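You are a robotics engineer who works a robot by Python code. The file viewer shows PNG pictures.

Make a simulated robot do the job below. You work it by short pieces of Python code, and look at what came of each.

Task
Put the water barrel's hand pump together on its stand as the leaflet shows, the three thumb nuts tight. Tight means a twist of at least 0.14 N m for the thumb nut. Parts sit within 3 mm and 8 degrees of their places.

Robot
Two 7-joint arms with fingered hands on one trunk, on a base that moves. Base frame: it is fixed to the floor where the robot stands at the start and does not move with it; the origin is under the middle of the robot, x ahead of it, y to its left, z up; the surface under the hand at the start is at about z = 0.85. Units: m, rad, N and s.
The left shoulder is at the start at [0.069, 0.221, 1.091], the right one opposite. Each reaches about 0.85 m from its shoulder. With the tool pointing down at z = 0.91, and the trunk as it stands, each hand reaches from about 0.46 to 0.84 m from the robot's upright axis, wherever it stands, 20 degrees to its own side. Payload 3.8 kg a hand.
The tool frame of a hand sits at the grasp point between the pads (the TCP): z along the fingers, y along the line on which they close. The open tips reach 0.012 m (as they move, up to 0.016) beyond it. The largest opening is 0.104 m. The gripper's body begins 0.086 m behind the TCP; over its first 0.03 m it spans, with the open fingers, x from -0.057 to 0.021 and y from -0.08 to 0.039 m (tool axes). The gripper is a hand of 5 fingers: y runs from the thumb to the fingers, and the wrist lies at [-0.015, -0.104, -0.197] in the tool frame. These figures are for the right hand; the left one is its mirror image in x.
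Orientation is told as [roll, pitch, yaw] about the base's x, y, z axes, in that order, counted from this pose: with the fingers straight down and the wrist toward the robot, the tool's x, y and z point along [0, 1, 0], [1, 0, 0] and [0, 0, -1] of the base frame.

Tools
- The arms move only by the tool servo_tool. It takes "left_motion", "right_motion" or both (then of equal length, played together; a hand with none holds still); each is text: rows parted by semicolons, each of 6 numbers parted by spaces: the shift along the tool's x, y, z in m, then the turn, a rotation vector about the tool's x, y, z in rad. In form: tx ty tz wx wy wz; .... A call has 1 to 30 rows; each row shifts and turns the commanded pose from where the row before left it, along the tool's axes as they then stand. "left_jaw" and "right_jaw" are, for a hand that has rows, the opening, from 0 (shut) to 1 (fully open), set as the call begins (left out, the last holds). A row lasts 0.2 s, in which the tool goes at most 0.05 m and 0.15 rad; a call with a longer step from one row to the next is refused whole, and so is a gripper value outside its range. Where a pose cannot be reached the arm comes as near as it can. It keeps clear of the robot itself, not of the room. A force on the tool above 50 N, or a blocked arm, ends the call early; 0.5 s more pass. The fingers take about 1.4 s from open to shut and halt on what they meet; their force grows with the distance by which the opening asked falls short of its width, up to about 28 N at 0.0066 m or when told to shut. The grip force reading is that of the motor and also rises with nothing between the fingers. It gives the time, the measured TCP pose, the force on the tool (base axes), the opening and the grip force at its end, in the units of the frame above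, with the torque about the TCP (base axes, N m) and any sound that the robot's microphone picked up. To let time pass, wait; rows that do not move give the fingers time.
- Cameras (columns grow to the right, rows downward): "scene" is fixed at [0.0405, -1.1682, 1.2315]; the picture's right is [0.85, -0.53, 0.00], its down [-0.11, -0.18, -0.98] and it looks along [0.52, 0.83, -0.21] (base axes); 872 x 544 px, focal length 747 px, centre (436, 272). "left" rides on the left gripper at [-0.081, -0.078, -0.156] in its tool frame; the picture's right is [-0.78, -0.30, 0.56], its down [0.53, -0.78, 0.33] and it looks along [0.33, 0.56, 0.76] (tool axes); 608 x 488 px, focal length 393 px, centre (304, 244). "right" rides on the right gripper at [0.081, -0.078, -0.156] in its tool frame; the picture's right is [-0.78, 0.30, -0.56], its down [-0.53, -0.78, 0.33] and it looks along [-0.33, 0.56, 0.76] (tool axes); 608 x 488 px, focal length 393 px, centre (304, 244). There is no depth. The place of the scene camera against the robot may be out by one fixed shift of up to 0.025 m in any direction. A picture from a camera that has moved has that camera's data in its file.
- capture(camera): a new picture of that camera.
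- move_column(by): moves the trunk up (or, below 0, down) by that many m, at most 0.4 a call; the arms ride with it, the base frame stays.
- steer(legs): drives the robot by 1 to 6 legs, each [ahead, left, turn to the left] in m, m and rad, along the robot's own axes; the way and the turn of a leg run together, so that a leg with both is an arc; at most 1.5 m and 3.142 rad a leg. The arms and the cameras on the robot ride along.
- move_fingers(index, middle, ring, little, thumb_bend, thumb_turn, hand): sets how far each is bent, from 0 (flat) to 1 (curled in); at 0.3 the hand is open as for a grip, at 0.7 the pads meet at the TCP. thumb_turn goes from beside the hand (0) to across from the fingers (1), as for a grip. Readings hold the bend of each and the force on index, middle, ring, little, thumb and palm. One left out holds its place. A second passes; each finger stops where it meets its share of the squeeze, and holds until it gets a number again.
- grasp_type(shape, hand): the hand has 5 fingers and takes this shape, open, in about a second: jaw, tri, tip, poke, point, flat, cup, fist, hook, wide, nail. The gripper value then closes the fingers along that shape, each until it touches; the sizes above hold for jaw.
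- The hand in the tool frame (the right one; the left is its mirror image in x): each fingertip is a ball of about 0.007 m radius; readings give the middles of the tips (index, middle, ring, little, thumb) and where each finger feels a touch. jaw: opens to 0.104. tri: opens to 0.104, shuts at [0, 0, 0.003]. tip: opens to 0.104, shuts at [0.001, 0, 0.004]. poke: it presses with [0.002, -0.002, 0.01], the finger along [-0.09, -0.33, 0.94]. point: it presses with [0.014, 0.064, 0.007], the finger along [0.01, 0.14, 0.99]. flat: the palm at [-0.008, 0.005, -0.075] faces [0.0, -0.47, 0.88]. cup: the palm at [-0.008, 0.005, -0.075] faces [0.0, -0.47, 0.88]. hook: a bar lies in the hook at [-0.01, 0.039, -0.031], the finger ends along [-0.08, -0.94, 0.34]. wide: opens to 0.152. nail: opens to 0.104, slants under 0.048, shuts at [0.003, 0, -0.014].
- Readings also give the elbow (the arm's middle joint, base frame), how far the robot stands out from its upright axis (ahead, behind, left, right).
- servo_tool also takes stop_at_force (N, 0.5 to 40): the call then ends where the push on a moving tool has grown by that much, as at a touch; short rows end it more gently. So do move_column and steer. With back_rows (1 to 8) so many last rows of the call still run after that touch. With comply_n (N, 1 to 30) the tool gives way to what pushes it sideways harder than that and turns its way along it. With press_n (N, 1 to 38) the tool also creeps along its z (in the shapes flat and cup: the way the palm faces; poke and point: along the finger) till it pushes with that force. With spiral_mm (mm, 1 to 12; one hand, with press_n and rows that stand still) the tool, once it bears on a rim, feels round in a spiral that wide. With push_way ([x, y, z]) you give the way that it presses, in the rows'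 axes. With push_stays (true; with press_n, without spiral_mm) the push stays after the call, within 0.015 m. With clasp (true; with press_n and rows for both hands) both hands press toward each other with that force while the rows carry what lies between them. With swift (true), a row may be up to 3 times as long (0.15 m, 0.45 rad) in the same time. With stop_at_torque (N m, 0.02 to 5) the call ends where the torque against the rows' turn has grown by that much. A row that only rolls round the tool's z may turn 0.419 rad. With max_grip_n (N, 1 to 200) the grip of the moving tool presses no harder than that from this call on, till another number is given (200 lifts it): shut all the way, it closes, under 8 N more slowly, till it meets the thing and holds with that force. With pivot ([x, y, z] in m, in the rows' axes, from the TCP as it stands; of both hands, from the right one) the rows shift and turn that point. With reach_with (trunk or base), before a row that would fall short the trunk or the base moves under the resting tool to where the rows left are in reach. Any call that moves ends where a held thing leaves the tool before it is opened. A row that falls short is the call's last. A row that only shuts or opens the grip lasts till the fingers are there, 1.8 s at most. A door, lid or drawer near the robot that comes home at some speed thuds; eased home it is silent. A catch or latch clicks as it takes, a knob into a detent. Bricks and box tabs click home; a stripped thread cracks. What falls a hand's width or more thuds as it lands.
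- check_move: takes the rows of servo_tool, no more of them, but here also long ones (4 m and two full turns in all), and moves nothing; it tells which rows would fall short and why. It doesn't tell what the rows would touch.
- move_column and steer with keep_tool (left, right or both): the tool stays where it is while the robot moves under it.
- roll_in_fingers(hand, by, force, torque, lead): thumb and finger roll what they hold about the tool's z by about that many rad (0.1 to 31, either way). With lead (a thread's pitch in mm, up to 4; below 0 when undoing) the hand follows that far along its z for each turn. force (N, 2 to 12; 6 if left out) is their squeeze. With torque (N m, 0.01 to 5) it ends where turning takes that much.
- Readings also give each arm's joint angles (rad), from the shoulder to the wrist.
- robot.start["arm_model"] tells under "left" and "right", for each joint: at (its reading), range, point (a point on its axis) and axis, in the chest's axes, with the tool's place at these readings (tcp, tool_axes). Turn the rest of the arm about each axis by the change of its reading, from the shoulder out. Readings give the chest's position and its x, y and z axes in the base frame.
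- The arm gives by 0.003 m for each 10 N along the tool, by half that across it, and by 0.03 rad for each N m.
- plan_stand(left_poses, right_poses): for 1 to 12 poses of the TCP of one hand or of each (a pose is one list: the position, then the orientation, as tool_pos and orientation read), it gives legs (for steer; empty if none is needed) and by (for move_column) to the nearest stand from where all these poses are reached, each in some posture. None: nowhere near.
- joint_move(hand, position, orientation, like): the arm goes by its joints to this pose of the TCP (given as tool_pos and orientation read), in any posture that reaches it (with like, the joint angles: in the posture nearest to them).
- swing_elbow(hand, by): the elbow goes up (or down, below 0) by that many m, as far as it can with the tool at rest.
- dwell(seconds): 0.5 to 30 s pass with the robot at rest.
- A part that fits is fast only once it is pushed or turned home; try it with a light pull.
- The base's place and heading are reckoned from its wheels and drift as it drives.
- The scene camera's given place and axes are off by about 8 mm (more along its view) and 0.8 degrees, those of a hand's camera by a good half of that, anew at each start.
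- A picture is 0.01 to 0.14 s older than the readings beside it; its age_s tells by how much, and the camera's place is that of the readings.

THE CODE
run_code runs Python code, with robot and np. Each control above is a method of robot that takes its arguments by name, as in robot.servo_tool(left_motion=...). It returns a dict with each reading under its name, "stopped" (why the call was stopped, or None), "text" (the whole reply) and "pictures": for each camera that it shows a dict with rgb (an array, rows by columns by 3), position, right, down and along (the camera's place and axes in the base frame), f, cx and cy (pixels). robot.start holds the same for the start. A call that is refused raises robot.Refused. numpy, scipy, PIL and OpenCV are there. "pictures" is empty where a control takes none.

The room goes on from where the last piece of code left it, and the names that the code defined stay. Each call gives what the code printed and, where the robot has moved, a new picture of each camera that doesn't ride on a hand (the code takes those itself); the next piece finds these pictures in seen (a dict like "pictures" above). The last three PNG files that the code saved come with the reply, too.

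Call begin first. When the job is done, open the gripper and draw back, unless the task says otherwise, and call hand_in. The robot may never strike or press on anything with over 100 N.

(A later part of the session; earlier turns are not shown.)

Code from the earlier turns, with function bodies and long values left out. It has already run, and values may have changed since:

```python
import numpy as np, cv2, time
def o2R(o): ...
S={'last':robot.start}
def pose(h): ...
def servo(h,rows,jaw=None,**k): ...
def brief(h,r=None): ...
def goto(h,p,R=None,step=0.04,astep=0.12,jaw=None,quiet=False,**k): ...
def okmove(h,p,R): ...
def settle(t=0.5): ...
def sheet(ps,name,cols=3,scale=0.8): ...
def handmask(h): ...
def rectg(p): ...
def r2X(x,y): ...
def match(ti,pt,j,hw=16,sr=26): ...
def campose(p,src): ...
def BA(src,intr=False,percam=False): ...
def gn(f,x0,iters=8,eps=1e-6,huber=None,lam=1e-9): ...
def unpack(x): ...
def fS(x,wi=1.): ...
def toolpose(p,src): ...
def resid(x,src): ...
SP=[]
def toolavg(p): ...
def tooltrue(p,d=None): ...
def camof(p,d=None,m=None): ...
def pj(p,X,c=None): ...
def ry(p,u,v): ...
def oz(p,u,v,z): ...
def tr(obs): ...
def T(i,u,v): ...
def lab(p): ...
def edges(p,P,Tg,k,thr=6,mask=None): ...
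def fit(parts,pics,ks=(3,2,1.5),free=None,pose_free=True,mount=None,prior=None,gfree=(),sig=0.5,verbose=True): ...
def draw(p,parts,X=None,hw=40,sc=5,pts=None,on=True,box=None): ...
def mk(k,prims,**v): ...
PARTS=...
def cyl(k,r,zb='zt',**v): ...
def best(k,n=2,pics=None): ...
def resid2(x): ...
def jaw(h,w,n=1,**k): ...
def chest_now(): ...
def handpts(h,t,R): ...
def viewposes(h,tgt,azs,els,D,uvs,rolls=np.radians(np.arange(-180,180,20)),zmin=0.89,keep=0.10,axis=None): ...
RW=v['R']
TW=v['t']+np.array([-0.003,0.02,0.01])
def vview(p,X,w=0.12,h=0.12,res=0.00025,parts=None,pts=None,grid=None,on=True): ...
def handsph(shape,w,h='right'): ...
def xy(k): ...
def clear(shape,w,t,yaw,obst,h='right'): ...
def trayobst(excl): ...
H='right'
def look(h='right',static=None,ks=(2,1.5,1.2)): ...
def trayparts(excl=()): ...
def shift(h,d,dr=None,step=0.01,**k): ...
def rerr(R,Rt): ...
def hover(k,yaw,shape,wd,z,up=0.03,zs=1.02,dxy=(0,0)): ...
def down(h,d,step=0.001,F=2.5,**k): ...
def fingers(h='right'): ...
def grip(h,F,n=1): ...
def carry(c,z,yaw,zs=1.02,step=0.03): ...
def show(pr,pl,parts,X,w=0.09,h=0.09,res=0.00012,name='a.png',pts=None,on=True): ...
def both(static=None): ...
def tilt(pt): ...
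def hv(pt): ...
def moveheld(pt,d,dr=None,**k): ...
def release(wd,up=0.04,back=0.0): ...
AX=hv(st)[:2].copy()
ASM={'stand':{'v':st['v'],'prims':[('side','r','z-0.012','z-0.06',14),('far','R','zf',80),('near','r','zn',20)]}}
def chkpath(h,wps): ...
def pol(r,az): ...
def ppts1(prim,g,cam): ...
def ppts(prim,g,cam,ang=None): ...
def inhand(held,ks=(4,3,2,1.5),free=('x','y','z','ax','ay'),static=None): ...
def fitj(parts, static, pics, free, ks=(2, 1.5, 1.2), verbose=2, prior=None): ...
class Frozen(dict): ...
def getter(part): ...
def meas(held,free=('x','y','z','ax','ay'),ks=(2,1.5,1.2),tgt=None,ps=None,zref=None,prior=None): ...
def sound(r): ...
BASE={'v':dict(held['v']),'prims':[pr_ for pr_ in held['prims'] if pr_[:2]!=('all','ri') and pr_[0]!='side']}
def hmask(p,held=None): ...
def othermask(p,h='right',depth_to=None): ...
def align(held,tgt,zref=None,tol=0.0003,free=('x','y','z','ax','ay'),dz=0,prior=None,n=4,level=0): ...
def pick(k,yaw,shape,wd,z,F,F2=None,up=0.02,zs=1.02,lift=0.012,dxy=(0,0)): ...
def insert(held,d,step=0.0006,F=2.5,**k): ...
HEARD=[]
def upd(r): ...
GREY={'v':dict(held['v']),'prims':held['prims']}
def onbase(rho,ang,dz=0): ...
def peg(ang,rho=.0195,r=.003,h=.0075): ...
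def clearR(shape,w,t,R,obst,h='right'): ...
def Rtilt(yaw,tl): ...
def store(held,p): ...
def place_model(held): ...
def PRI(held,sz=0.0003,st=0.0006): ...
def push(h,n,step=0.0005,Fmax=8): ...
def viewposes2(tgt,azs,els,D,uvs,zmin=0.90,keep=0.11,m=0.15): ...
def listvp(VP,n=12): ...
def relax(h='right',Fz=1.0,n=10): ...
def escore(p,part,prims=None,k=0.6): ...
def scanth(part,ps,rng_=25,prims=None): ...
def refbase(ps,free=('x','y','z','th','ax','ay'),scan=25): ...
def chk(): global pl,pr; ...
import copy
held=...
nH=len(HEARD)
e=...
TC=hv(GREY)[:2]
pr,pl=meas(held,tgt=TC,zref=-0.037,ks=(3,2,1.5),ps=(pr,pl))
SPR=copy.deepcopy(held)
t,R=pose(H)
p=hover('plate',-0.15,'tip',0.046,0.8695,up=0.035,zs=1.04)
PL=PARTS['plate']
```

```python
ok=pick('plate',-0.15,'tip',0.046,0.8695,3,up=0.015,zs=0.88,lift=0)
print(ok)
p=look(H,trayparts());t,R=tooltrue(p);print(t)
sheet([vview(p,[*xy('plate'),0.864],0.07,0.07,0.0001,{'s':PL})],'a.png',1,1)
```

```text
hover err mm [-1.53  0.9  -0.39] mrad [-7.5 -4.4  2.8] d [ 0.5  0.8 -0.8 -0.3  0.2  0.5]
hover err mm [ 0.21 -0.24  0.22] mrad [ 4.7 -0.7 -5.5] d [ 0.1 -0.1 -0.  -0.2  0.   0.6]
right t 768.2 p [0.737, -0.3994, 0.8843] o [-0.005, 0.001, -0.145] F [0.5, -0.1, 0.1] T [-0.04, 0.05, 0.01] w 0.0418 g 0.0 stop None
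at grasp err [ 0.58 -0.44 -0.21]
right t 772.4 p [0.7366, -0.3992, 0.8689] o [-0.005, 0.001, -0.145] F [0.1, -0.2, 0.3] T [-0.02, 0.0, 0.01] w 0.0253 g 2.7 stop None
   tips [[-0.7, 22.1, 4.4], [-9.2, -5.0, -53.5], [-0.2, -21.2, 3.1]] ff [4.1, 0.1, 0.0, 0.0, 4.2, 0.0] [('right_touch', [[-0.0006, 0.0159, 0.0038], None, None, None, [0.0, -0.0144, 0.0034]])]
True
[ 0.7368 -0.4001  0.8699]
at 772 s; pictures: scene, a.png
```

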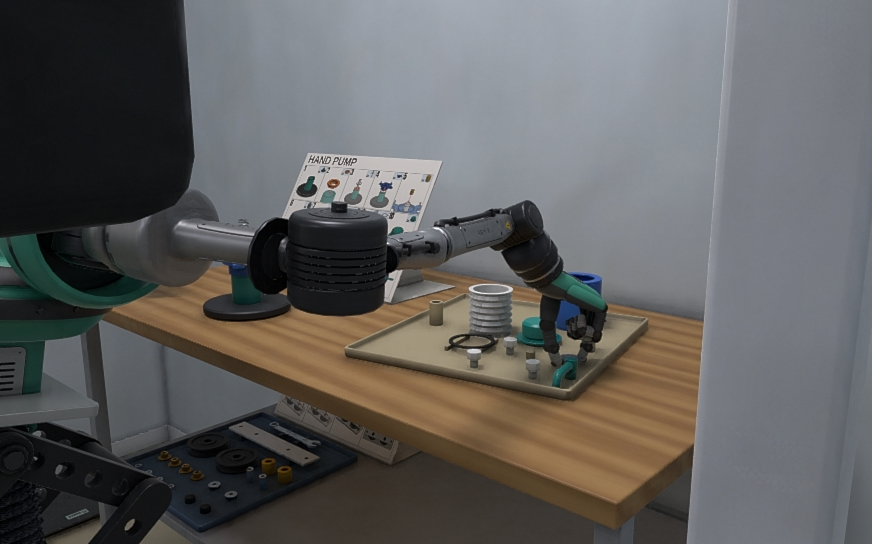

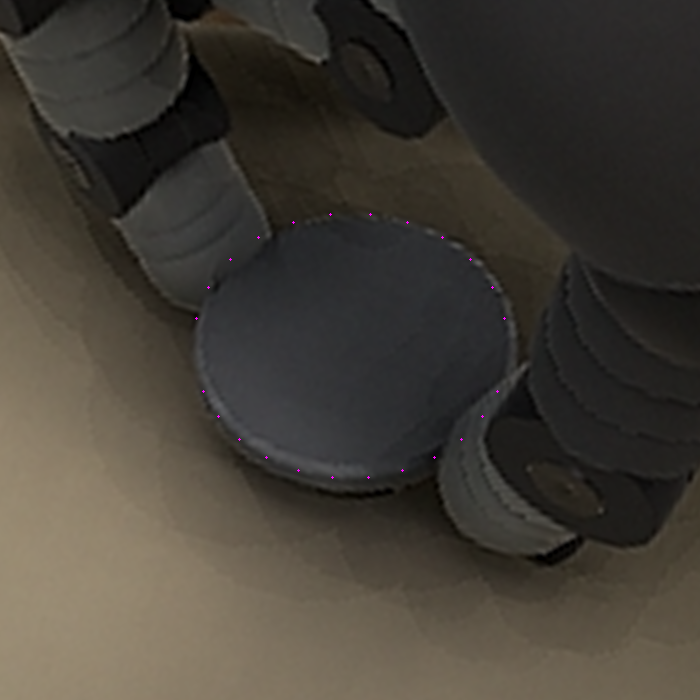

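```python
r=down(H,-0.014,0.002,None);settle(0.8);fingers()
r=down(H,-0.02,0.005,None);settle(0.8);fingers()
p=look(H,trayparts());t,R=tooltrue(p)
held={'v':dict(x=0,y=0,z=0,ax=0,ay=0,r=0.0158,T=0.003,r2=0.0065,L=0.011),'prims':[('far','r','z',24),('near','r','z-T',24)],'loc':np.array([0,0.0007,0.0025])}
c=t+R@held['loc'];held['v'].update(x=c[0],y=c[1],z=c[2])
fit({'h':held},[p],ks=(3,2,1.5),pose_free=False,free=('x','y','ax','ay'))
print(np.degrees(tilt(held)),(hv(held)-t)@R*1000)
sheet([vview(p,hv(held),0.07,0.07,0.0001,{'s':held})],'a.png',1,1)
```

```text
tips [[-0.7, 22.1, 4.4], [-9.2, -5.0, -53.5], [-0.2, -21.2, 3.1]] ff [4.1, 0.0, 0.0, 0.0, 4.0, 0.0] [('right_touch', [[-0.0003, 0.0165, 0.0041], None, None, None, [0.0, -0.0151, 0.0028]])]
   tips [[-0.7, 22.1, 4.4], [-9.2, -5.0, -53.5], [-0.2, -21.2, 3.1]] ff [4.1, 0.0, 0.0, 0.1, 4.1, 0.0] [('right_touch', [[0.0006, 0.0157, 0.0037], None, None, None, [0.0001, -0.015, 0.0028]])]
h        x=737.3 y=-400.0 z=901.3 ax=1.5 ay=1.0 r=15.8 T=3.0 r2=6.5 L=11.0 | n 17 med 0.12
[1.7269 1.1969 0.    ] [ 0.2868 -0.2175  2.4992]
at 777 s; pictures: scene, a.png
```

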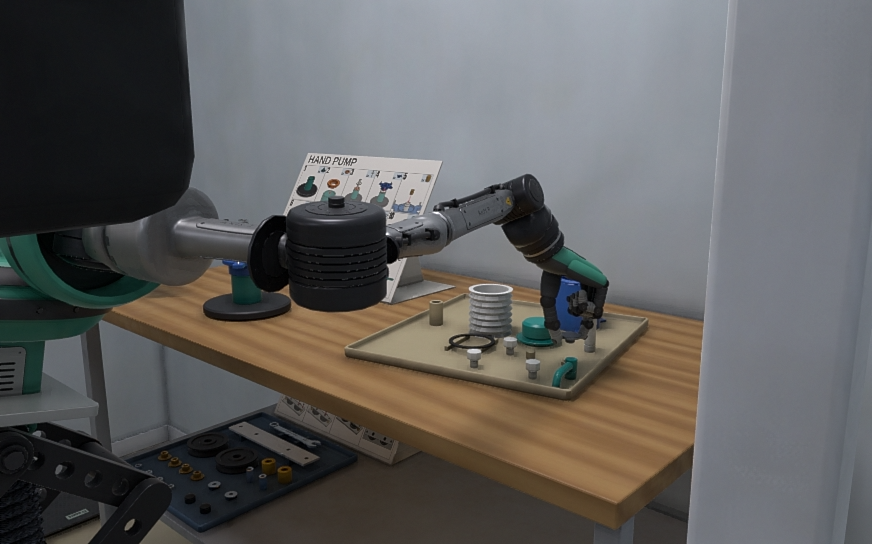

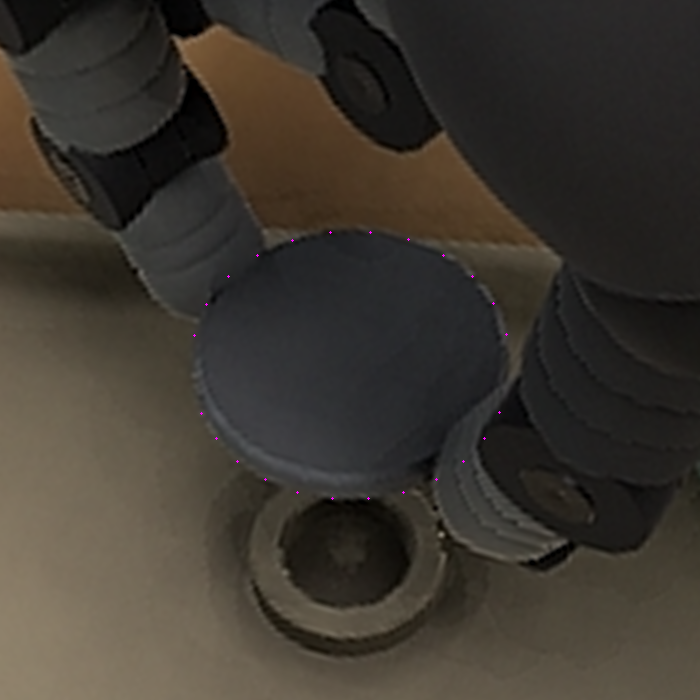

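```python
store(held,p)
r=carry(hv(SPR)[:2],1.041,1.15,zs=1.07)
place_model(held)
pr,pl=both()
fitj({'s':SPR},ASM,[pr,pl],('x','y'));TS=hv(SPR)[:2]
pr,pl=meas(held,tgt=TS,zref=-0.011,ks=(3,2,1.5),ps=(pr,pl));print(hv(held),TS)
show(pr,pl,{'h':held,'g':SPR},np.array([*AX[:2],1.02]),w=0.07,h=0.07,res=0.00011)
```

```text
right t 787.3 p [0.4454, 0.1585, 1.0412] o [-0.003, 0.005, 1.151] F [0.6, 0.1, -0.4] T [0.01, -0.03, -0.02] w 0.0252 g 3.1 stop None
s x=443.9(0.1) y=158.4(0.1) | n 61 med 0.44
h x=445.5(0.2) y=158.9(0.2) z=1037.7(0.1) ax=-1.4(0.4) ay=0.6(0.5) | n 28 med 0.16
   tilt deg [-1.65  0.67] off mm [1.45 0.11] in hand [-0.3  0.4  3.5] d [ 0.3  0.1 -0.1] [ 0.   0.7 -0.6]
[0.4455 0.1589 1.0377] [0.4439 0.1584]
at 787 s; pictures: scene, a.png
```

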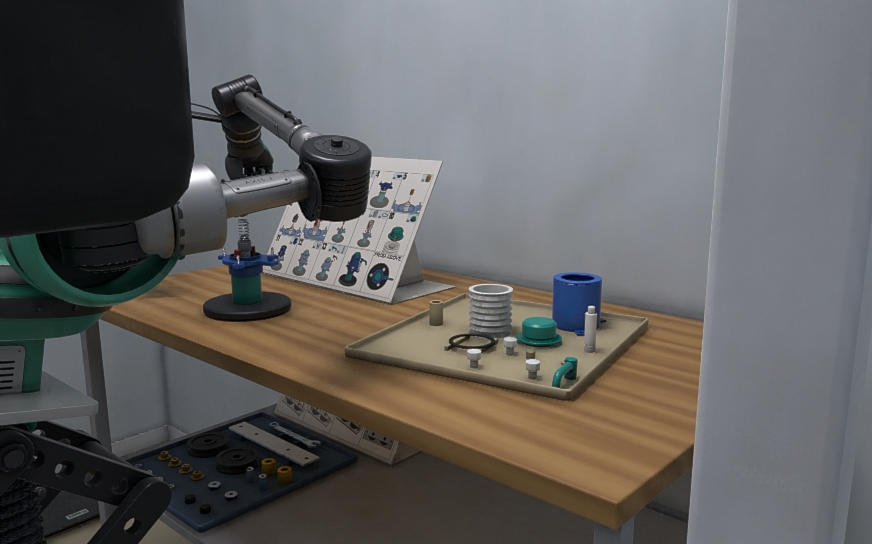

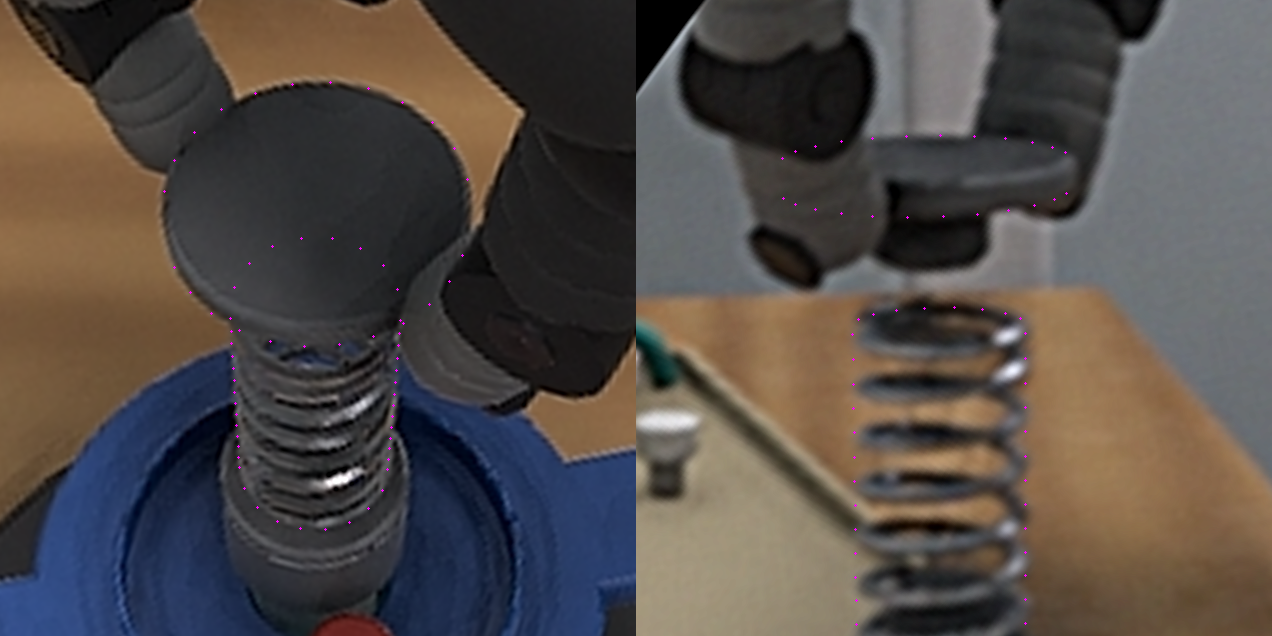

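```python
held['prims']=[('far','r','z',24),('near','r','z-T',24),('near','r2','z-L',10),('side','r2','z-0.007','z-L+0.001',3)]
try:
    ppts(held['prims'][3],getter(held),np.array([0,0,2.]))
except Exception as ex:
    print('prim',ex);held['prims']=held['prims'][:3]
fitj({'h':held},ASM,[pr,pl],('x','y','z','ax','ay','L'))
pr,pl=meas(held,tgt=TS,zref=-0.011,ks=(2,1.5),ps=(pr,pl))
pr,pl=align(held,TS,zref=-0.011,dz=-0.003)
print(hv(held))
w=insert(held,0.014,step=0.0008,F=1.8)
pr,pl=meas(held,tgt=TS,zref=-0.011,ks=(3,2,1.5));print(hv(held))
show(pr,pl,{'h':held,'g':SPR},np.array([*AX[:2],1.01]),w=0.07,h=0.07,res=0.00011)
```

```text
h x=445.3(0.2) y=158.8(0.2) z=1037.7(0.1) ax=-1.4(0.3) ay=0.6(0.5) L=10.8(0.2) | n 37 med 0.17
h x=445.3(0.1) y=158.8(0.2) z=1037.7(0.1) ax=-1.5(0.3) ay=0.6(0.5) | n 37 med 0.14
   tilt deg [-1.73  0.67] off mm [1.25 0.02] in hand [-0.2  0.2  3.4] d [ 0.3  0.1 -0.2] [ 0.   0.8 -0.5]
h x=443.4(0.2) y=157.6(0.2) z=1035.5(0.1) ax=-0.8(0.5) ay=-1.1(0.5) | n 39 med 0.17
   tilt deg [-0.91 -1.26] off mm [-0.33 -0.97] in hand [ 0.1 -0.3  3.2] d [ 0.   0.5 -0.1] [-0.1  0.8 -0.5]
h x=444.0(0.2) y=158.7(0.2) z=1035.2(0.2) ax=-0.3(0.5) ay=-1.0(0.5) | n 39 med 0.22
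   tilt deg [-0.29 -1.19] off mm [0.33 0.19] in hand [ 0.2 -0.4  3. ] d [-0.1  0.7 -0.1] [-0.1  0.7 -0.6]
h x=443.3(0.2) y=158.2(0.2) z=1035.6(0.1) ax=-0.8(0.5) ay=-3.5(0.6) | n 39 med 0.27
   tilt deg [-0.97 -3.99] off mm [ 0.14 -0.42] in hand [ 0.5 -0.4  3.4] d [-0.4  0.1 -0.5] [-0.1  0.7 -0.6]
h x=443.4(0.2) y=159.0(0.2) z=1035.3(0.2) ax=-1.3(0.5) ay=-0.2(0.6) | n 41 med 0.31
   tilt deg [-1.44 -0.24] off mm [-0.53  0.3 ] in hand [-0.1 -0.1  3.4] d [-0.   0.8 -0.5] [-0.   0.7 -0.5]
[0.4434 0.159  1.0353]
right t 796.0 p [0.4443, 0.1595, 1.0272] o [-0.003, 0.005, 1.151] F [0.4, -0.2, 1.3] T [0.0, -0.03, -0.01] w 0.0252 g 2.9 stop None
   tips [[-0.7, 22.1, 4.4], [-9.2, -5.0, -53.5], [-0.2, -21.2, 3.1]] ff [4.0, 0.0, 0.0, 0.0, 4.0, 0.0] [('right_touch', [[0.0004, 0.015, 0.0043], None, None, None, [0.0002, -0.0143, 0.0027]])]
went 11.8 mm [] stopped
h x=443.2(0.2) y=158.8(0.2) z=1023.9(0.2) ax=-1.5(0.5) ay=-1.7(0.7) | n 35 med 0.39
   tilt deg [-1.73 -1.91] off mm [-0.41  0.08] in hand [ 0.7 -0.7  2.9] d [-0.5 -0.5 -0.5] [ 0.1  0.9 -0.5]
[0.4432 0.1588 1.0239]
at 796 s; pictures: scene, a.png
```

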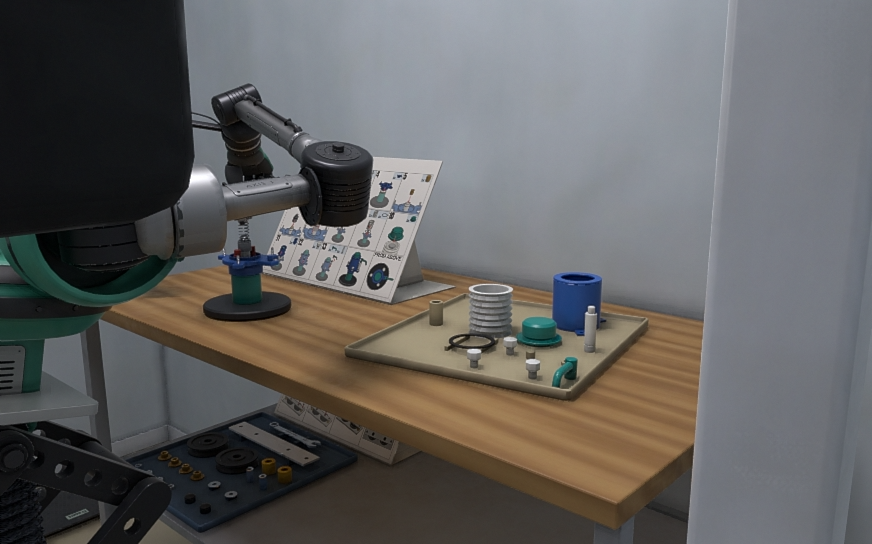

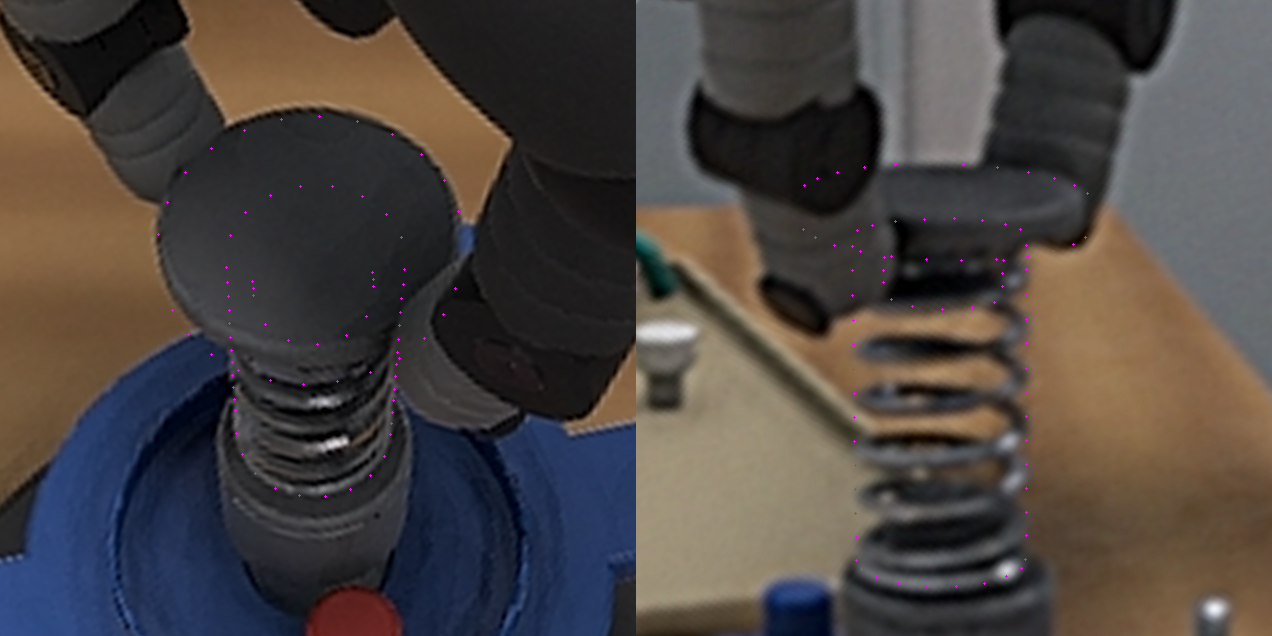

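```python
push(H,3,0.0007,2.8)
pr,pl=meas(held,tgt=TS,zref=-0.011,ks=(3,2,1.5));print(hv(held))
relax()
release(0.046,up=0.03)
pr,pl=both();refbase((pr,pl))
held['prims']=held['prims'][:2]
pr,pl=meas(held,tgt=hv(BASE)[:2],ks=(3,2,1.5),ps=(pr,pl));print(hv(held))
PLATE=copy.deepcopy(held)
show(pr,pl,{'h':held},np.array([*AX[:2],1.0]),w=0.07,h=0.08,res=0.00011)
```

```text
p [0.4444, 0.1595, 1.0272] F [-0.4, 0.33, 1.37] 
  p [0.4444, 0.1595, 1.0267] F [-0.07, 0.0, 2.32] 
  p [0.4437, 0.1588, 1.026] F [-0.41, -0.14, 2.99] 
h x=443.4(0.2) y=159.2(0.2) z=1024.4(0.2) ax=-0.1(0.5) ay=-3.7(0.7) | n 36 med 0.49
   tilt deg [-0.17 -4.24] off mm [0.26 0.72] in hand [ 0.7 -0.5  1.7] d [-0.2  0.1 -0.1] [ 0.1  0.8 -0.5]
[0.4434 0.1592 1.0244]
relaxed [-0.13, 0.02, 0.01]
   tips [[0.5, 30.0, 3.8], [-8.8, -4.0, -46.4], [0.1, -30.6, 3.0]] ff [0.1, 0.0, 0.0, 0.0, 0.0, 0.1] []
right t 806.1 p [0.4423, 0.16, 1.0565] o [-0.003, 0.005, 1.151] F [0.3, -0.3, 0.3] T [-0.01, 0.01, 0.0] w 0.0448 g 0.0 stop None
b x=442.9(0.1) y=157.8(0.1) z=948.3(0.2) th=-52.7(0.1) ax=-0.1(0.1) ay=0.1(0.1) | n 273 med 0.35
   base off [0.52 0.15] z 0.9483 th -60.36 tilt [-0.07  0.17]
h x=443.7(0.1) y=159.3(0.1) z=1024.6(0.1) ax=-0.1(0.3) ay=0.1(0.4) | n 48 med 0.16
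   tilt deg [-0.06  0.11] off mm [0.84 1.54] in hand [-0.3 -0.3 32.4] d [0.7 0.2 0.1] [-0.2  0.7 -0.5]
[0.4437 0.1593 1.0246]
at 806 s; pictures: scene, a.png
```

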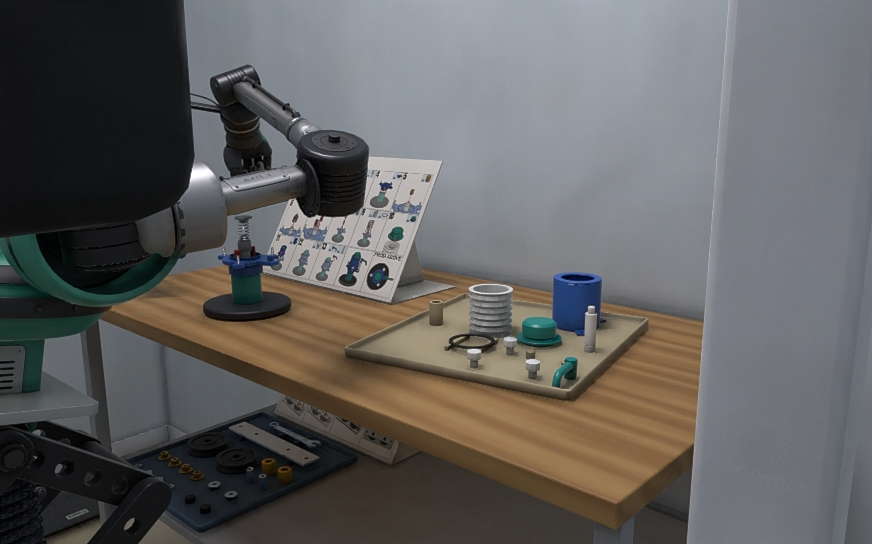

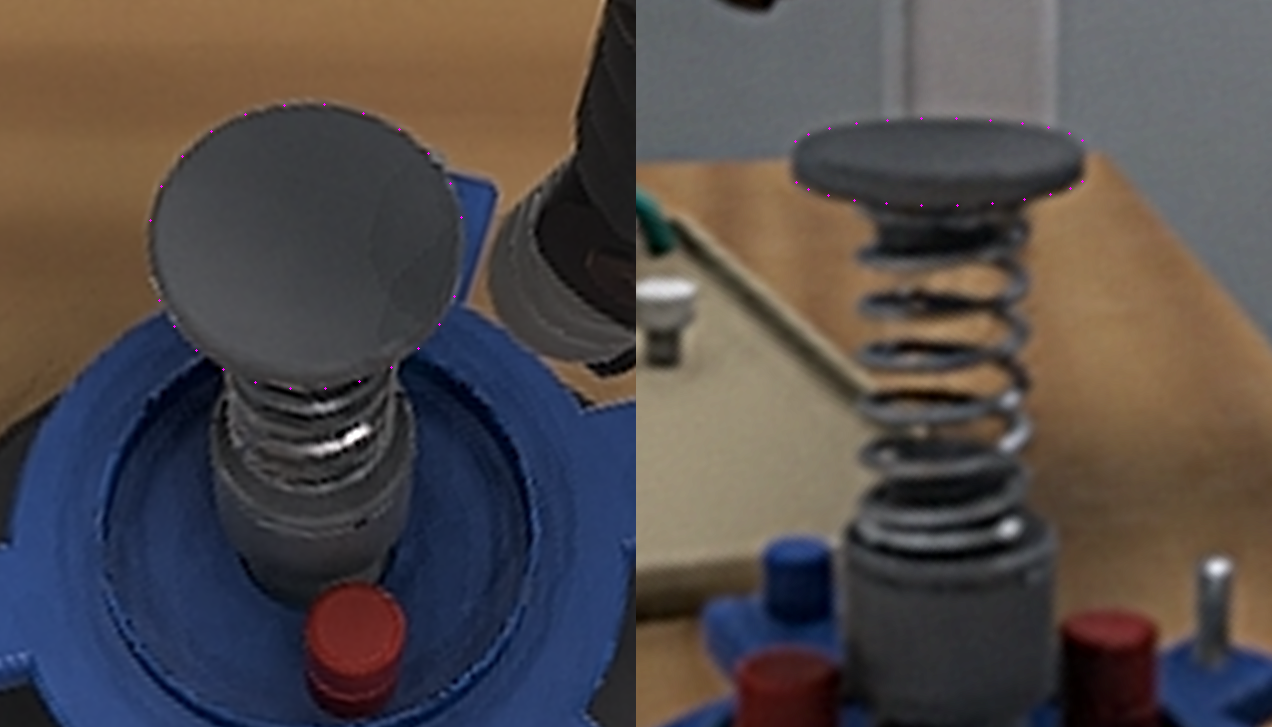

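```python
t,R=tooltrue(pr);want=np.array([0,0.0003,0.0022])
e=hv(held)-(t+R@want)
shift(H,[*e[:2],0]);down(H,-e[2],0.004,2);settle()
pr,pl=meas(held,tgt=hv(BASE)[:2],ks=(2,1.5))
grip(H,3)
pr,pl=meas(held,tgt=hv(BASE)[:2],ks=(2,1.5))
for i in range(3):
    if np.linalg.norm(held['off'])<0.0007: break
    moveheld(held,[*(-held['off']*0.7),0.0003 if i==0 else 0],step=0.0007)
    pr,pl=meas(held,tgt=hv(BASE)[:2],ks=(2,1.5));brief(H)
release(0.046,up=0.03)
pr,pl=both();refbase((pr,pl))
pr,pl=meas(held,tgt=hv(BASE)[:2],ks=(3,2,1.5),ps=(pr,pl));print(hv(held))
PLATE=copy.deepcopy(held)
fitj({'s':SPR},ASM,[pr,pl],('x','y','ax','ay'))
show(pr,pl,{'h':held},np.array([*AX[:2],1.0]),w=0.07,h=0.08,res=0.00011)
```

```text
h x=444.0(0.2) y=159.4(0.1) z=1024.5(0.2) ax=-0.8(0.5) ay=0.4(0.5) | n 38 med 0.15
   tilt deg [-0.89  0.47] off mm [1.13 1.67] in hand [-0.3  1.   2. ] d [0.2 0.1 0.2] [-0.   0.7 -0.5]
right t 810.9 p [0.4422, 0.1582, 1.0258] o [-0.003, 0.005, 1.151] F [0.1, -1.3, 0.6] T [0.0, -0.01, 0.0] w 0.0221 g 3.2 stop None
   tips [[-0.3, 15.1, 2.7], [-9.8, -4.3, -53.3], [-0.7, -20.0, 3.1]] ff [2.2, 0.0, 0.1, 0.1, 2.4, 0.0] [('right_touch', [[0.0002, 0.0109, 0.0005], None, None, None, [0.0004, -0.0142, 0.0001]])]
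h x=443.7(0.3) y=159.6(0.4) z=1023.8(0.3) ax=-1.2(0.8) ay=2.5(1.8) | n 13 med 0.36
   tilt deg [-1.42  2.88] off mm [0.75 1.83] in hand [0.1 1.  2.8] d [0.2 0.1 0.3] [ 0.1  0.7 -0.6]
h x=443.8(0.3) y=158.1(0.5) z=1023.9(0.2) ax=-2.9(0.6) ay=1.0(1.5) | n 13 med 0.46
   tilt deg [-3.37  1.1 ] off mm [0.94 0.33] in hand [-0.8  0.9  3.3] d [-1.2  0.7 -0.5] [ 0.1  0.7 -0.6]
right t 812.6 p [0.4433, 0.1562, 1.0273] o [-0.003, 0.005, 1.151] F [0.1, -0.6, -0.2] T [-0.04, -0.01, 0.0] w 0.0221 g 3.0 stop None
h x=443.2(0.3) y=157.6(0.3) z=1023.8(0.2) ax=-1.5(0.6) ay=-1.1(1.2) | n 13 med 0.16
   tilt deg [-1.7  -1.24] off mm [ 0.26 -0.22] in hand [-0.5  0.6  2.8] d [-0.1  0.3  0.2] [ 0.1  0.7 -0.6]
right t 813.5 p [0.4422, 0.1582, 1.0261] o [-0.003, 0.005, 1.151] F [-0.4, 0.0, -0.1] T [0.01, 0.01, 0.01] w 0.0221 g 3.3 stop None
   tips [[0.0, 30.2, 4.5], [-8.4, -3.7, -46.8], [-0.6, -32.0, 3.1]] ff [0.0, 0.1, 0.0, 0.0, 0.0, 0.1] []
right t 818.3 p [0.4421, 0.1571, 1.0563] o [-0.003, 0.005, 1.151] F [0.2, -0.4, -0.1] T [0.02, -0.01, 0.0] w 0.0464 g 0.1 stop None
b x=442.9(0.1) y=157.8(0.1) z=948.4(0.2) th=-52.7(0.1) ax=-0.1(0.1) ay=0.2(0.1) | n 271 med 0.31
   base off [0.55 0.13] z 0.9484 th -60.34 tilt [-0.12  0.18]
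h x=442.7(0.1) y=157.2(0.1) z=1024.6(0.1) ax=-0.1(0.3) ay=-0.1(0.4) | n 47 med 0.14
   tilt deg [-0.09 -0.09] off mm [-0.2  -0.55] in hand [-0.2 -0.  31.9] d [0.2 0.6 0.1] [-0.   0.7 -0.4]
[0.4427 0.1572 1.0246]
s x=442.7(0.2) y=158.7(0.5) ax=-1.2(0.8) ay=-1.2(0.5) | n 54 med 0.45
at 818 s; pictures: scene, a.png
```

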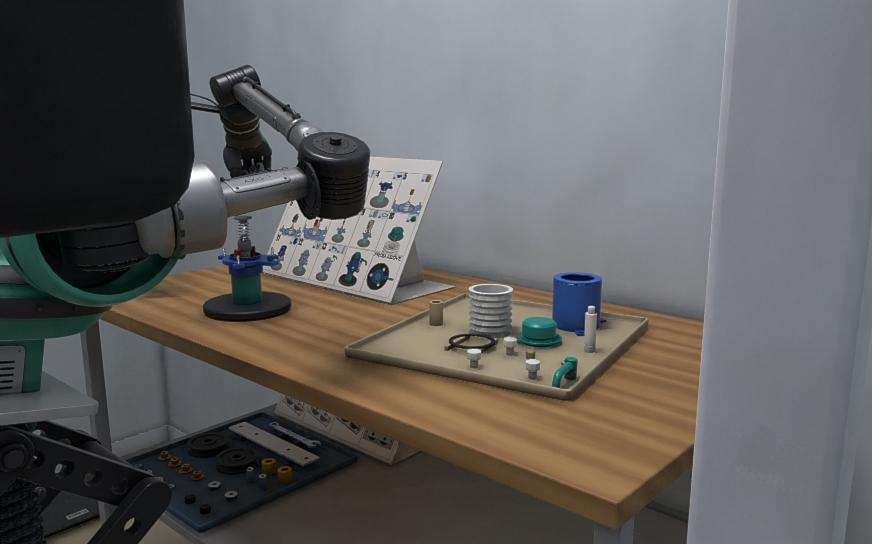

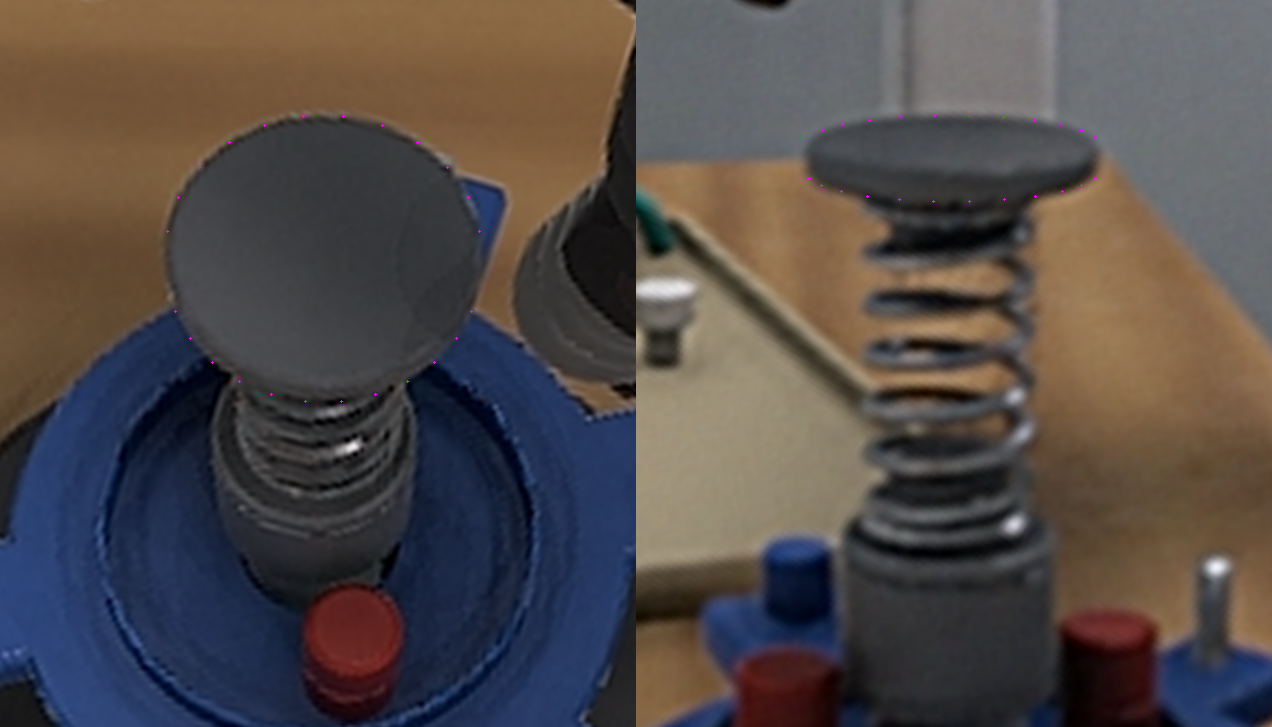

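```python
print(S['last']['text'])
print(PARTS['oring'],PARTS['bellows'],PARTS['button'],PARTS['housing'],sep='\n')
print(TW,RW,pose('left'))
```

```text
time_s: 818.3
left_tool_pos: [0.3459, 0.2828, 0.9939]
left_orientation: [-0.392, 1.497, 1.386]
left_force: [-0.9, 0.3, 0.3]
left_mean force: [0.01, 0.05, -0.15]
left_torque: [-0.03, 0.02, -0.03]
left_width: 0.0959
left_finger_force: 0.0
left_shape: fist
left_bend: [1.0, 1.0, 1.0, 1.0, 0.85, 0.84]
left_finger forces: [0.0, 0.0, 0.1, 0.0, 0.0, 0.0]
left_fingertips: [[-0.0053, -0.0062, -0.0582], [0.0086, -0.0069, -0.0581], [0.0256, -0.0098, -0.0633], [0.0375, -0.0103, -0.0667], [-0.0203, 0.0181, -0.0198]]
left_joint angles: [1.857, 1.599, -1.62, 1.854, 2.424, -1.452, 1.688]
left_elbow: [-0.0346, 0.4235, 1.0983]
right_tool_pos: [0.4421, 0.1571, 1.0563]
right_orientation: [-0.003, 0.005, 1.151]
right_force: [0.2, -0.4, -0.1]
right_mean force: [0.3, -0.01, -0.55]
right_torque: [0.02, -0.01, 0.0]
right_width: 0.0464
right_finger_force: 0.1
right_shape: tip
right_bend: [0.52, 0.93, 0.95, 0.96, 0.52, 1.0]
right_finger forces: [0.0, 0.0, 0.1, 0.0, 0.0, 0.0]
right_fingertips: [[0.0, 0.0302, 0.0045], [-0.0084, -0.0037, -0.0468], [-0.0247, -0.0071, -0.055], [-0.0349, -0.0085, -0.0614], [-0.0006, -0.032, 0.0031]]
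right_joint angles: [1.845, 0.251, -1.203, 1.693, 1.335, -1.41, 0.579]
right_elbow: [0.4452, -0.2481, 1.1307]
trunk travel left (down, up): [-0.181, 0.275]
robot x, y, heading: [0.0268, -0.0947, 0.295]
stands out: [0.531, 0.344, 0.572, 0.339]
chest position: [0.0546, -0.0869, 1.1057]
chest axes: [[0.938, 0.2848, -0.1977], [-0.2906, 0.9569, -0.0002], [0.1892, 0.0576, 0.9803]]
{'v': {'x': np.float64(0.6657427507634391), 'y': np.float64(-0.25750244553220936), 'z': np.float64(0.8646586733792636), 'r': np.float64(0.03597503937893505), 'ri': np.float64(0.029313619605951025), 'zb': np.float64(0.8625077917980194)}, 'prims': [('far', 'r', 'z', 48), ('near', 'r', 'zb', 48), ('near', 'ri', 'z', 40), ('far', 'ri', 'zb', 40)]}
{'v': {'x': np.float64(0.7355433265824506), 'y': np.float64(-0.20796997730998446), 'z': np.float64(0.9277871937252519), 'r': np.float64(0.03599600879373553), 'ri': np.float64(0.029297641113497037)}, 'prims': [('all', 'r', 'z', 48), ('all', 'ri', 'z', 40)]}
{'v': {'x': np.float64(0.7698828772908275), 'y': np.float64(-0.29178749353090927), 'z': np.float64(0.8891772208731105), 'r2': np.float64(0.022785015677095184), 'R': np.float64(0.03593056870699283), 'zf': np.float64(0.8620987882877865)}, 'prims': [('all', 'r2', 'z', 32), ('far', 'R', 'zf', 48), ('near', 'R', 'zf-0.002', 48)]}
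{'v': {'x': np.float64(0.880382992468775), 'y': np.float64(-0.25423550101326936), 'z': np.float64(0.9380655051817922), 'r': np.float64(0.03991169869149707), 'ri': np.float64(0.02781611740702542)}, 'prims': [('far', 'r', 'z', 48), ('all', 'ri', 'z', 40), ('side', 'r', 'z-0.004', 'zt+0.012', 14), ('near', 'r', 'zt', 24)]}
[0.3458 0.2832 0.993 ] [[-0.9787  0.013   0.2051]
 [-0.2036  0.0756 -0.9761]
 [-0.0282 -0.9971 -0.0713]] (array([0.3459, 0.2828, 0.9939]), array([[-0.9784,  0.0135,  0.2062],
       [-0.2047,  0.0725, -0.9761],
       [-0.0282, -0.9973, -0.0681]]))
at 818 s; pictures: none, as the robot has not moved
```

```python
t,R=pose(H)
goto(H,[*t[:2],1.075],R,step=0.01,quiet=True)
upd(robot.grasp_type(shape='tri',hand=H))
c=hv(BASE)[:2]
goto(H,[*c,1.075],[0,0,0.63],step=0.02,jaw=0.07/0.104,quiet=True);settle()
print(S['last'][H+'_fingertips'],S['last'][H+'_width'])
r=goto(H,[*c,0.995],[0,0,0.63],step=0.005,quiet=True,stop_at_force=1.5);settle();brief(H)
pr,pl=both()
print(tooltrue(pr)[0])
show(pr,pl,{'h':PLATE},np.array([*AX[:2],1.02]),w=0.14,h=0.14,res=0.00022)
```

```text
[[0.0083, 0.041, 0.0038], [-0.0086, 0.043, 0.0039], [-0.0247, -0.0071, -0.055], [-0.0361, -0.0081, -0.062], [-0.0003, -0.0426, 0.0033]] 0.0698
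right t 826.4 p [0.445, 0.1583, 0.9944] o [0.001, 0.001, 0.629] F [-0.3, -0.2, 0.7] T [-0.02, 0.04, 0.0] w 0.0698 g 0.0 stop None
[0.4442 0.1588 0.9946]
at 826 s; pictures: scene, a.png
```

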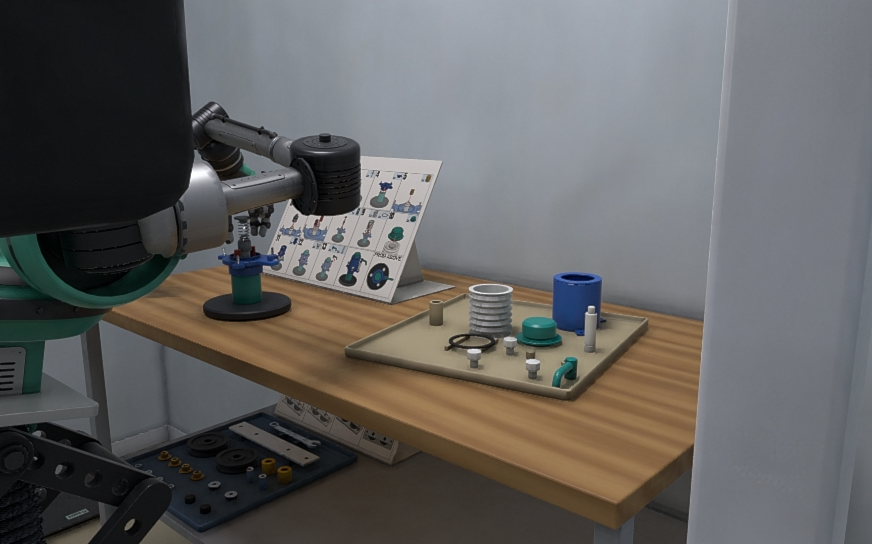

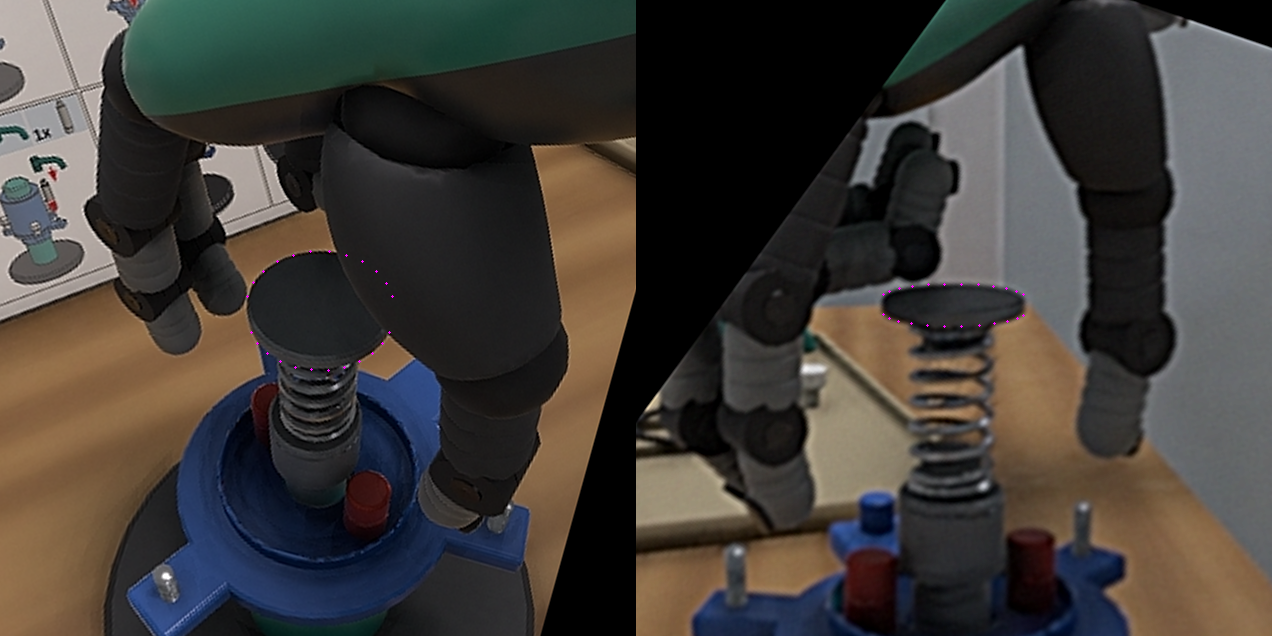

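```python
r=goto(H,[*c,1.08],[0,0,0.63],step=0.01,quiet=True)
goto(H,[0.56,-0.08,1.08],[0,0,0.0],step=0.03,quiet=True)
def ft(h='right'):
    r=S['last'];print(np.round(np.array(r[h+'_fingertips'])*1000,1).tolist(),r[h+'_bend'],r[h+'_shape'],r[h+'_width'],r[h+'_finger forces'])
ft()
upd(robot.move_fingers(ring=0.3,little=0.3,hand=H));ft()
servo(H,[np.zeros(6)]*2);ft()
upd(robot.move_fingers(index=0.5,middle=0.5,thumb_bend=0.5,hand=H));ft()
upd(robot.move_fingers(index=0.35,middle=0.35,thumb_bend=0.35,hand=H));ft()
jaw(H,0.085);ft()
```

```text
[[8.3, 41.0, 3.8], [-8.6, 43.0, 3.9], [-24.7, -7.1, -55.0], [-36.1, -8.1, -62.0], [-0.3, -42.6, 3.3]] [0.43, 0.43, 0.95, 0.96, 0.44, 0.99] tri 0.0698 [0.0, 0.0, 0.0, 0.0, 0.0, 0.0]
[[8.3, 41.0, 3.8], [-8.6, 43.0, 3.9], [-25.7, -7.2, -51.8], [-36.2, -8.6, -59.3], [-0.3, -42.6, 3.3]] [0.43, 0.43, 0.93, 0.94, 0.44, 0.99] fingers 0.07 [0.1, 0.1, 0.0, 0.0, 0.0, 0.0]
[[8.3, 41.0, 3.8], [-8.6, 43.0, 3.9], [-25.3, -6.7, -49.5], [-36.7, -8.3, -56.0], [-0.3, -42.6, 3.3]] [0.43, 0.43, 0.91, 0.93, 0.44, 0.99] fingers 0.07 [0.0, 0.0, 0.0, 0.1, 0.0, 0.1]
[[6.0, 34.7, 4.3], [-11.3, 33.9, 3.4], [-24.8, -5.8, -42.2], [-36.2, -9.8, -53.1], [1.0, -34.1, 3.2]] [0.49, 0.49, 0.88, 0.9, 0.5, 0.99] fingers 0.0529 [0.0, 0.0, 0.0, 0.0, 0.1, 0.0]
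[[5.5, 42.9, 3.6], [-10.3, 44.2, 4.0], [-25.7, -3.1, -34.7], [-36.7, -7.2, -49.1], [-0.4, -42.2, 3.2]] [0.42, 0.41, 0.84, 0.88, 0.42, 0.99] fingers 0.0701 [0.0, 0.1, 0.1, 0.0, 0.0, 0.0]
[[8.9, 49.2, 4.6], [-8.9, 49.3, 4.4], [-23.6, -6.9, -55.2], [-35.8, -8.4, -62.1], [0.3, -50.4, 2.8]] [0.37, 0.37, 0.95, 0.96, 0.38, 0.98] tri 0.0851 [0.0, 0.1, 0.0, 0.1, 0.1, 0.0]
at 836 s; pictures: scene
```

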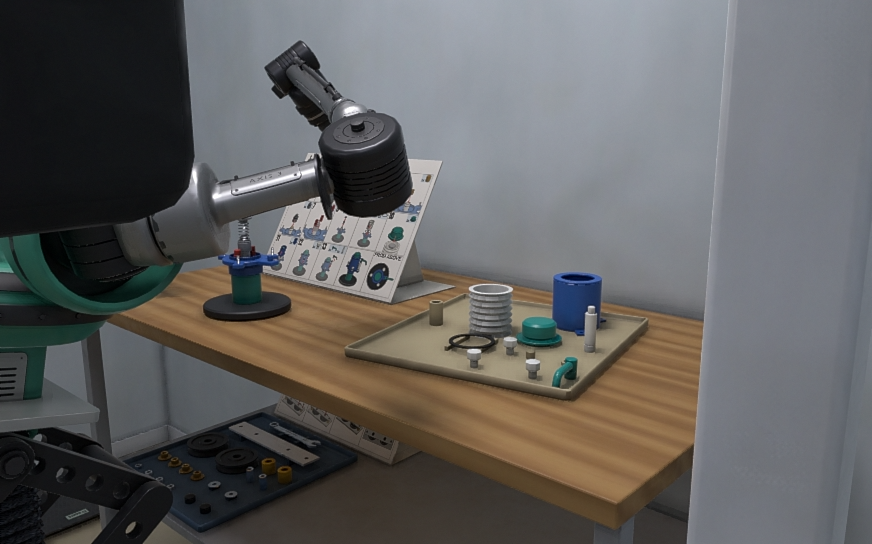

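```python
yw=-0.3;Rt=o2R([0,0,yw]);dxy=-(Rt@np.array([0.005,0,0]))[:2]
p=hover('oring',yw,'tri',0.082,0.8685,up=0.045,zs=1.0,dxy=dxy)
O=PARTS['oring']
tips=np.array(S['last'][H+'_fingertips'])[[0,1,4]]
tg=np.r_[xy('oring')+dxy,0.8685]+tips@Rt.T
fl=tg.copy();fl[:,2]=0.858
ring=np.array([[*(q[:2]+0.007*np.array([np.cos(a),np.sin(a)])),0.859] for q in tg for a in np.linspace(0,6.28,14)])
sheet([vview(p,[*xy('oring'),0.862],0.15,0.13,0.00016,{'s':O},pts=ring)],'a.png',1,1)
```

```text
hover err mm [ 0.67 -0.92 -1.94] mrad [0.9 0.9 4.2] d [ 0.6 -0.5  0.2  0.2 -0.4 -0.4]
hover err mm [-0.19  0.08 -0.24] mrad [ 1.5  0.8 -4.2] d [ 0.6 -0.5  0.2  0.7  0.1  0.1]
right t 842.2 p [0.6636, -0.2614, 0.9127] o [-0.003, -0.002, -0.297] F [-0.5, -0.1, -0.6] T [0.02, 0.01, 0.0] w 0.0846 g 0.1 stop None
at 842 s; pictures: scene, a.png
```

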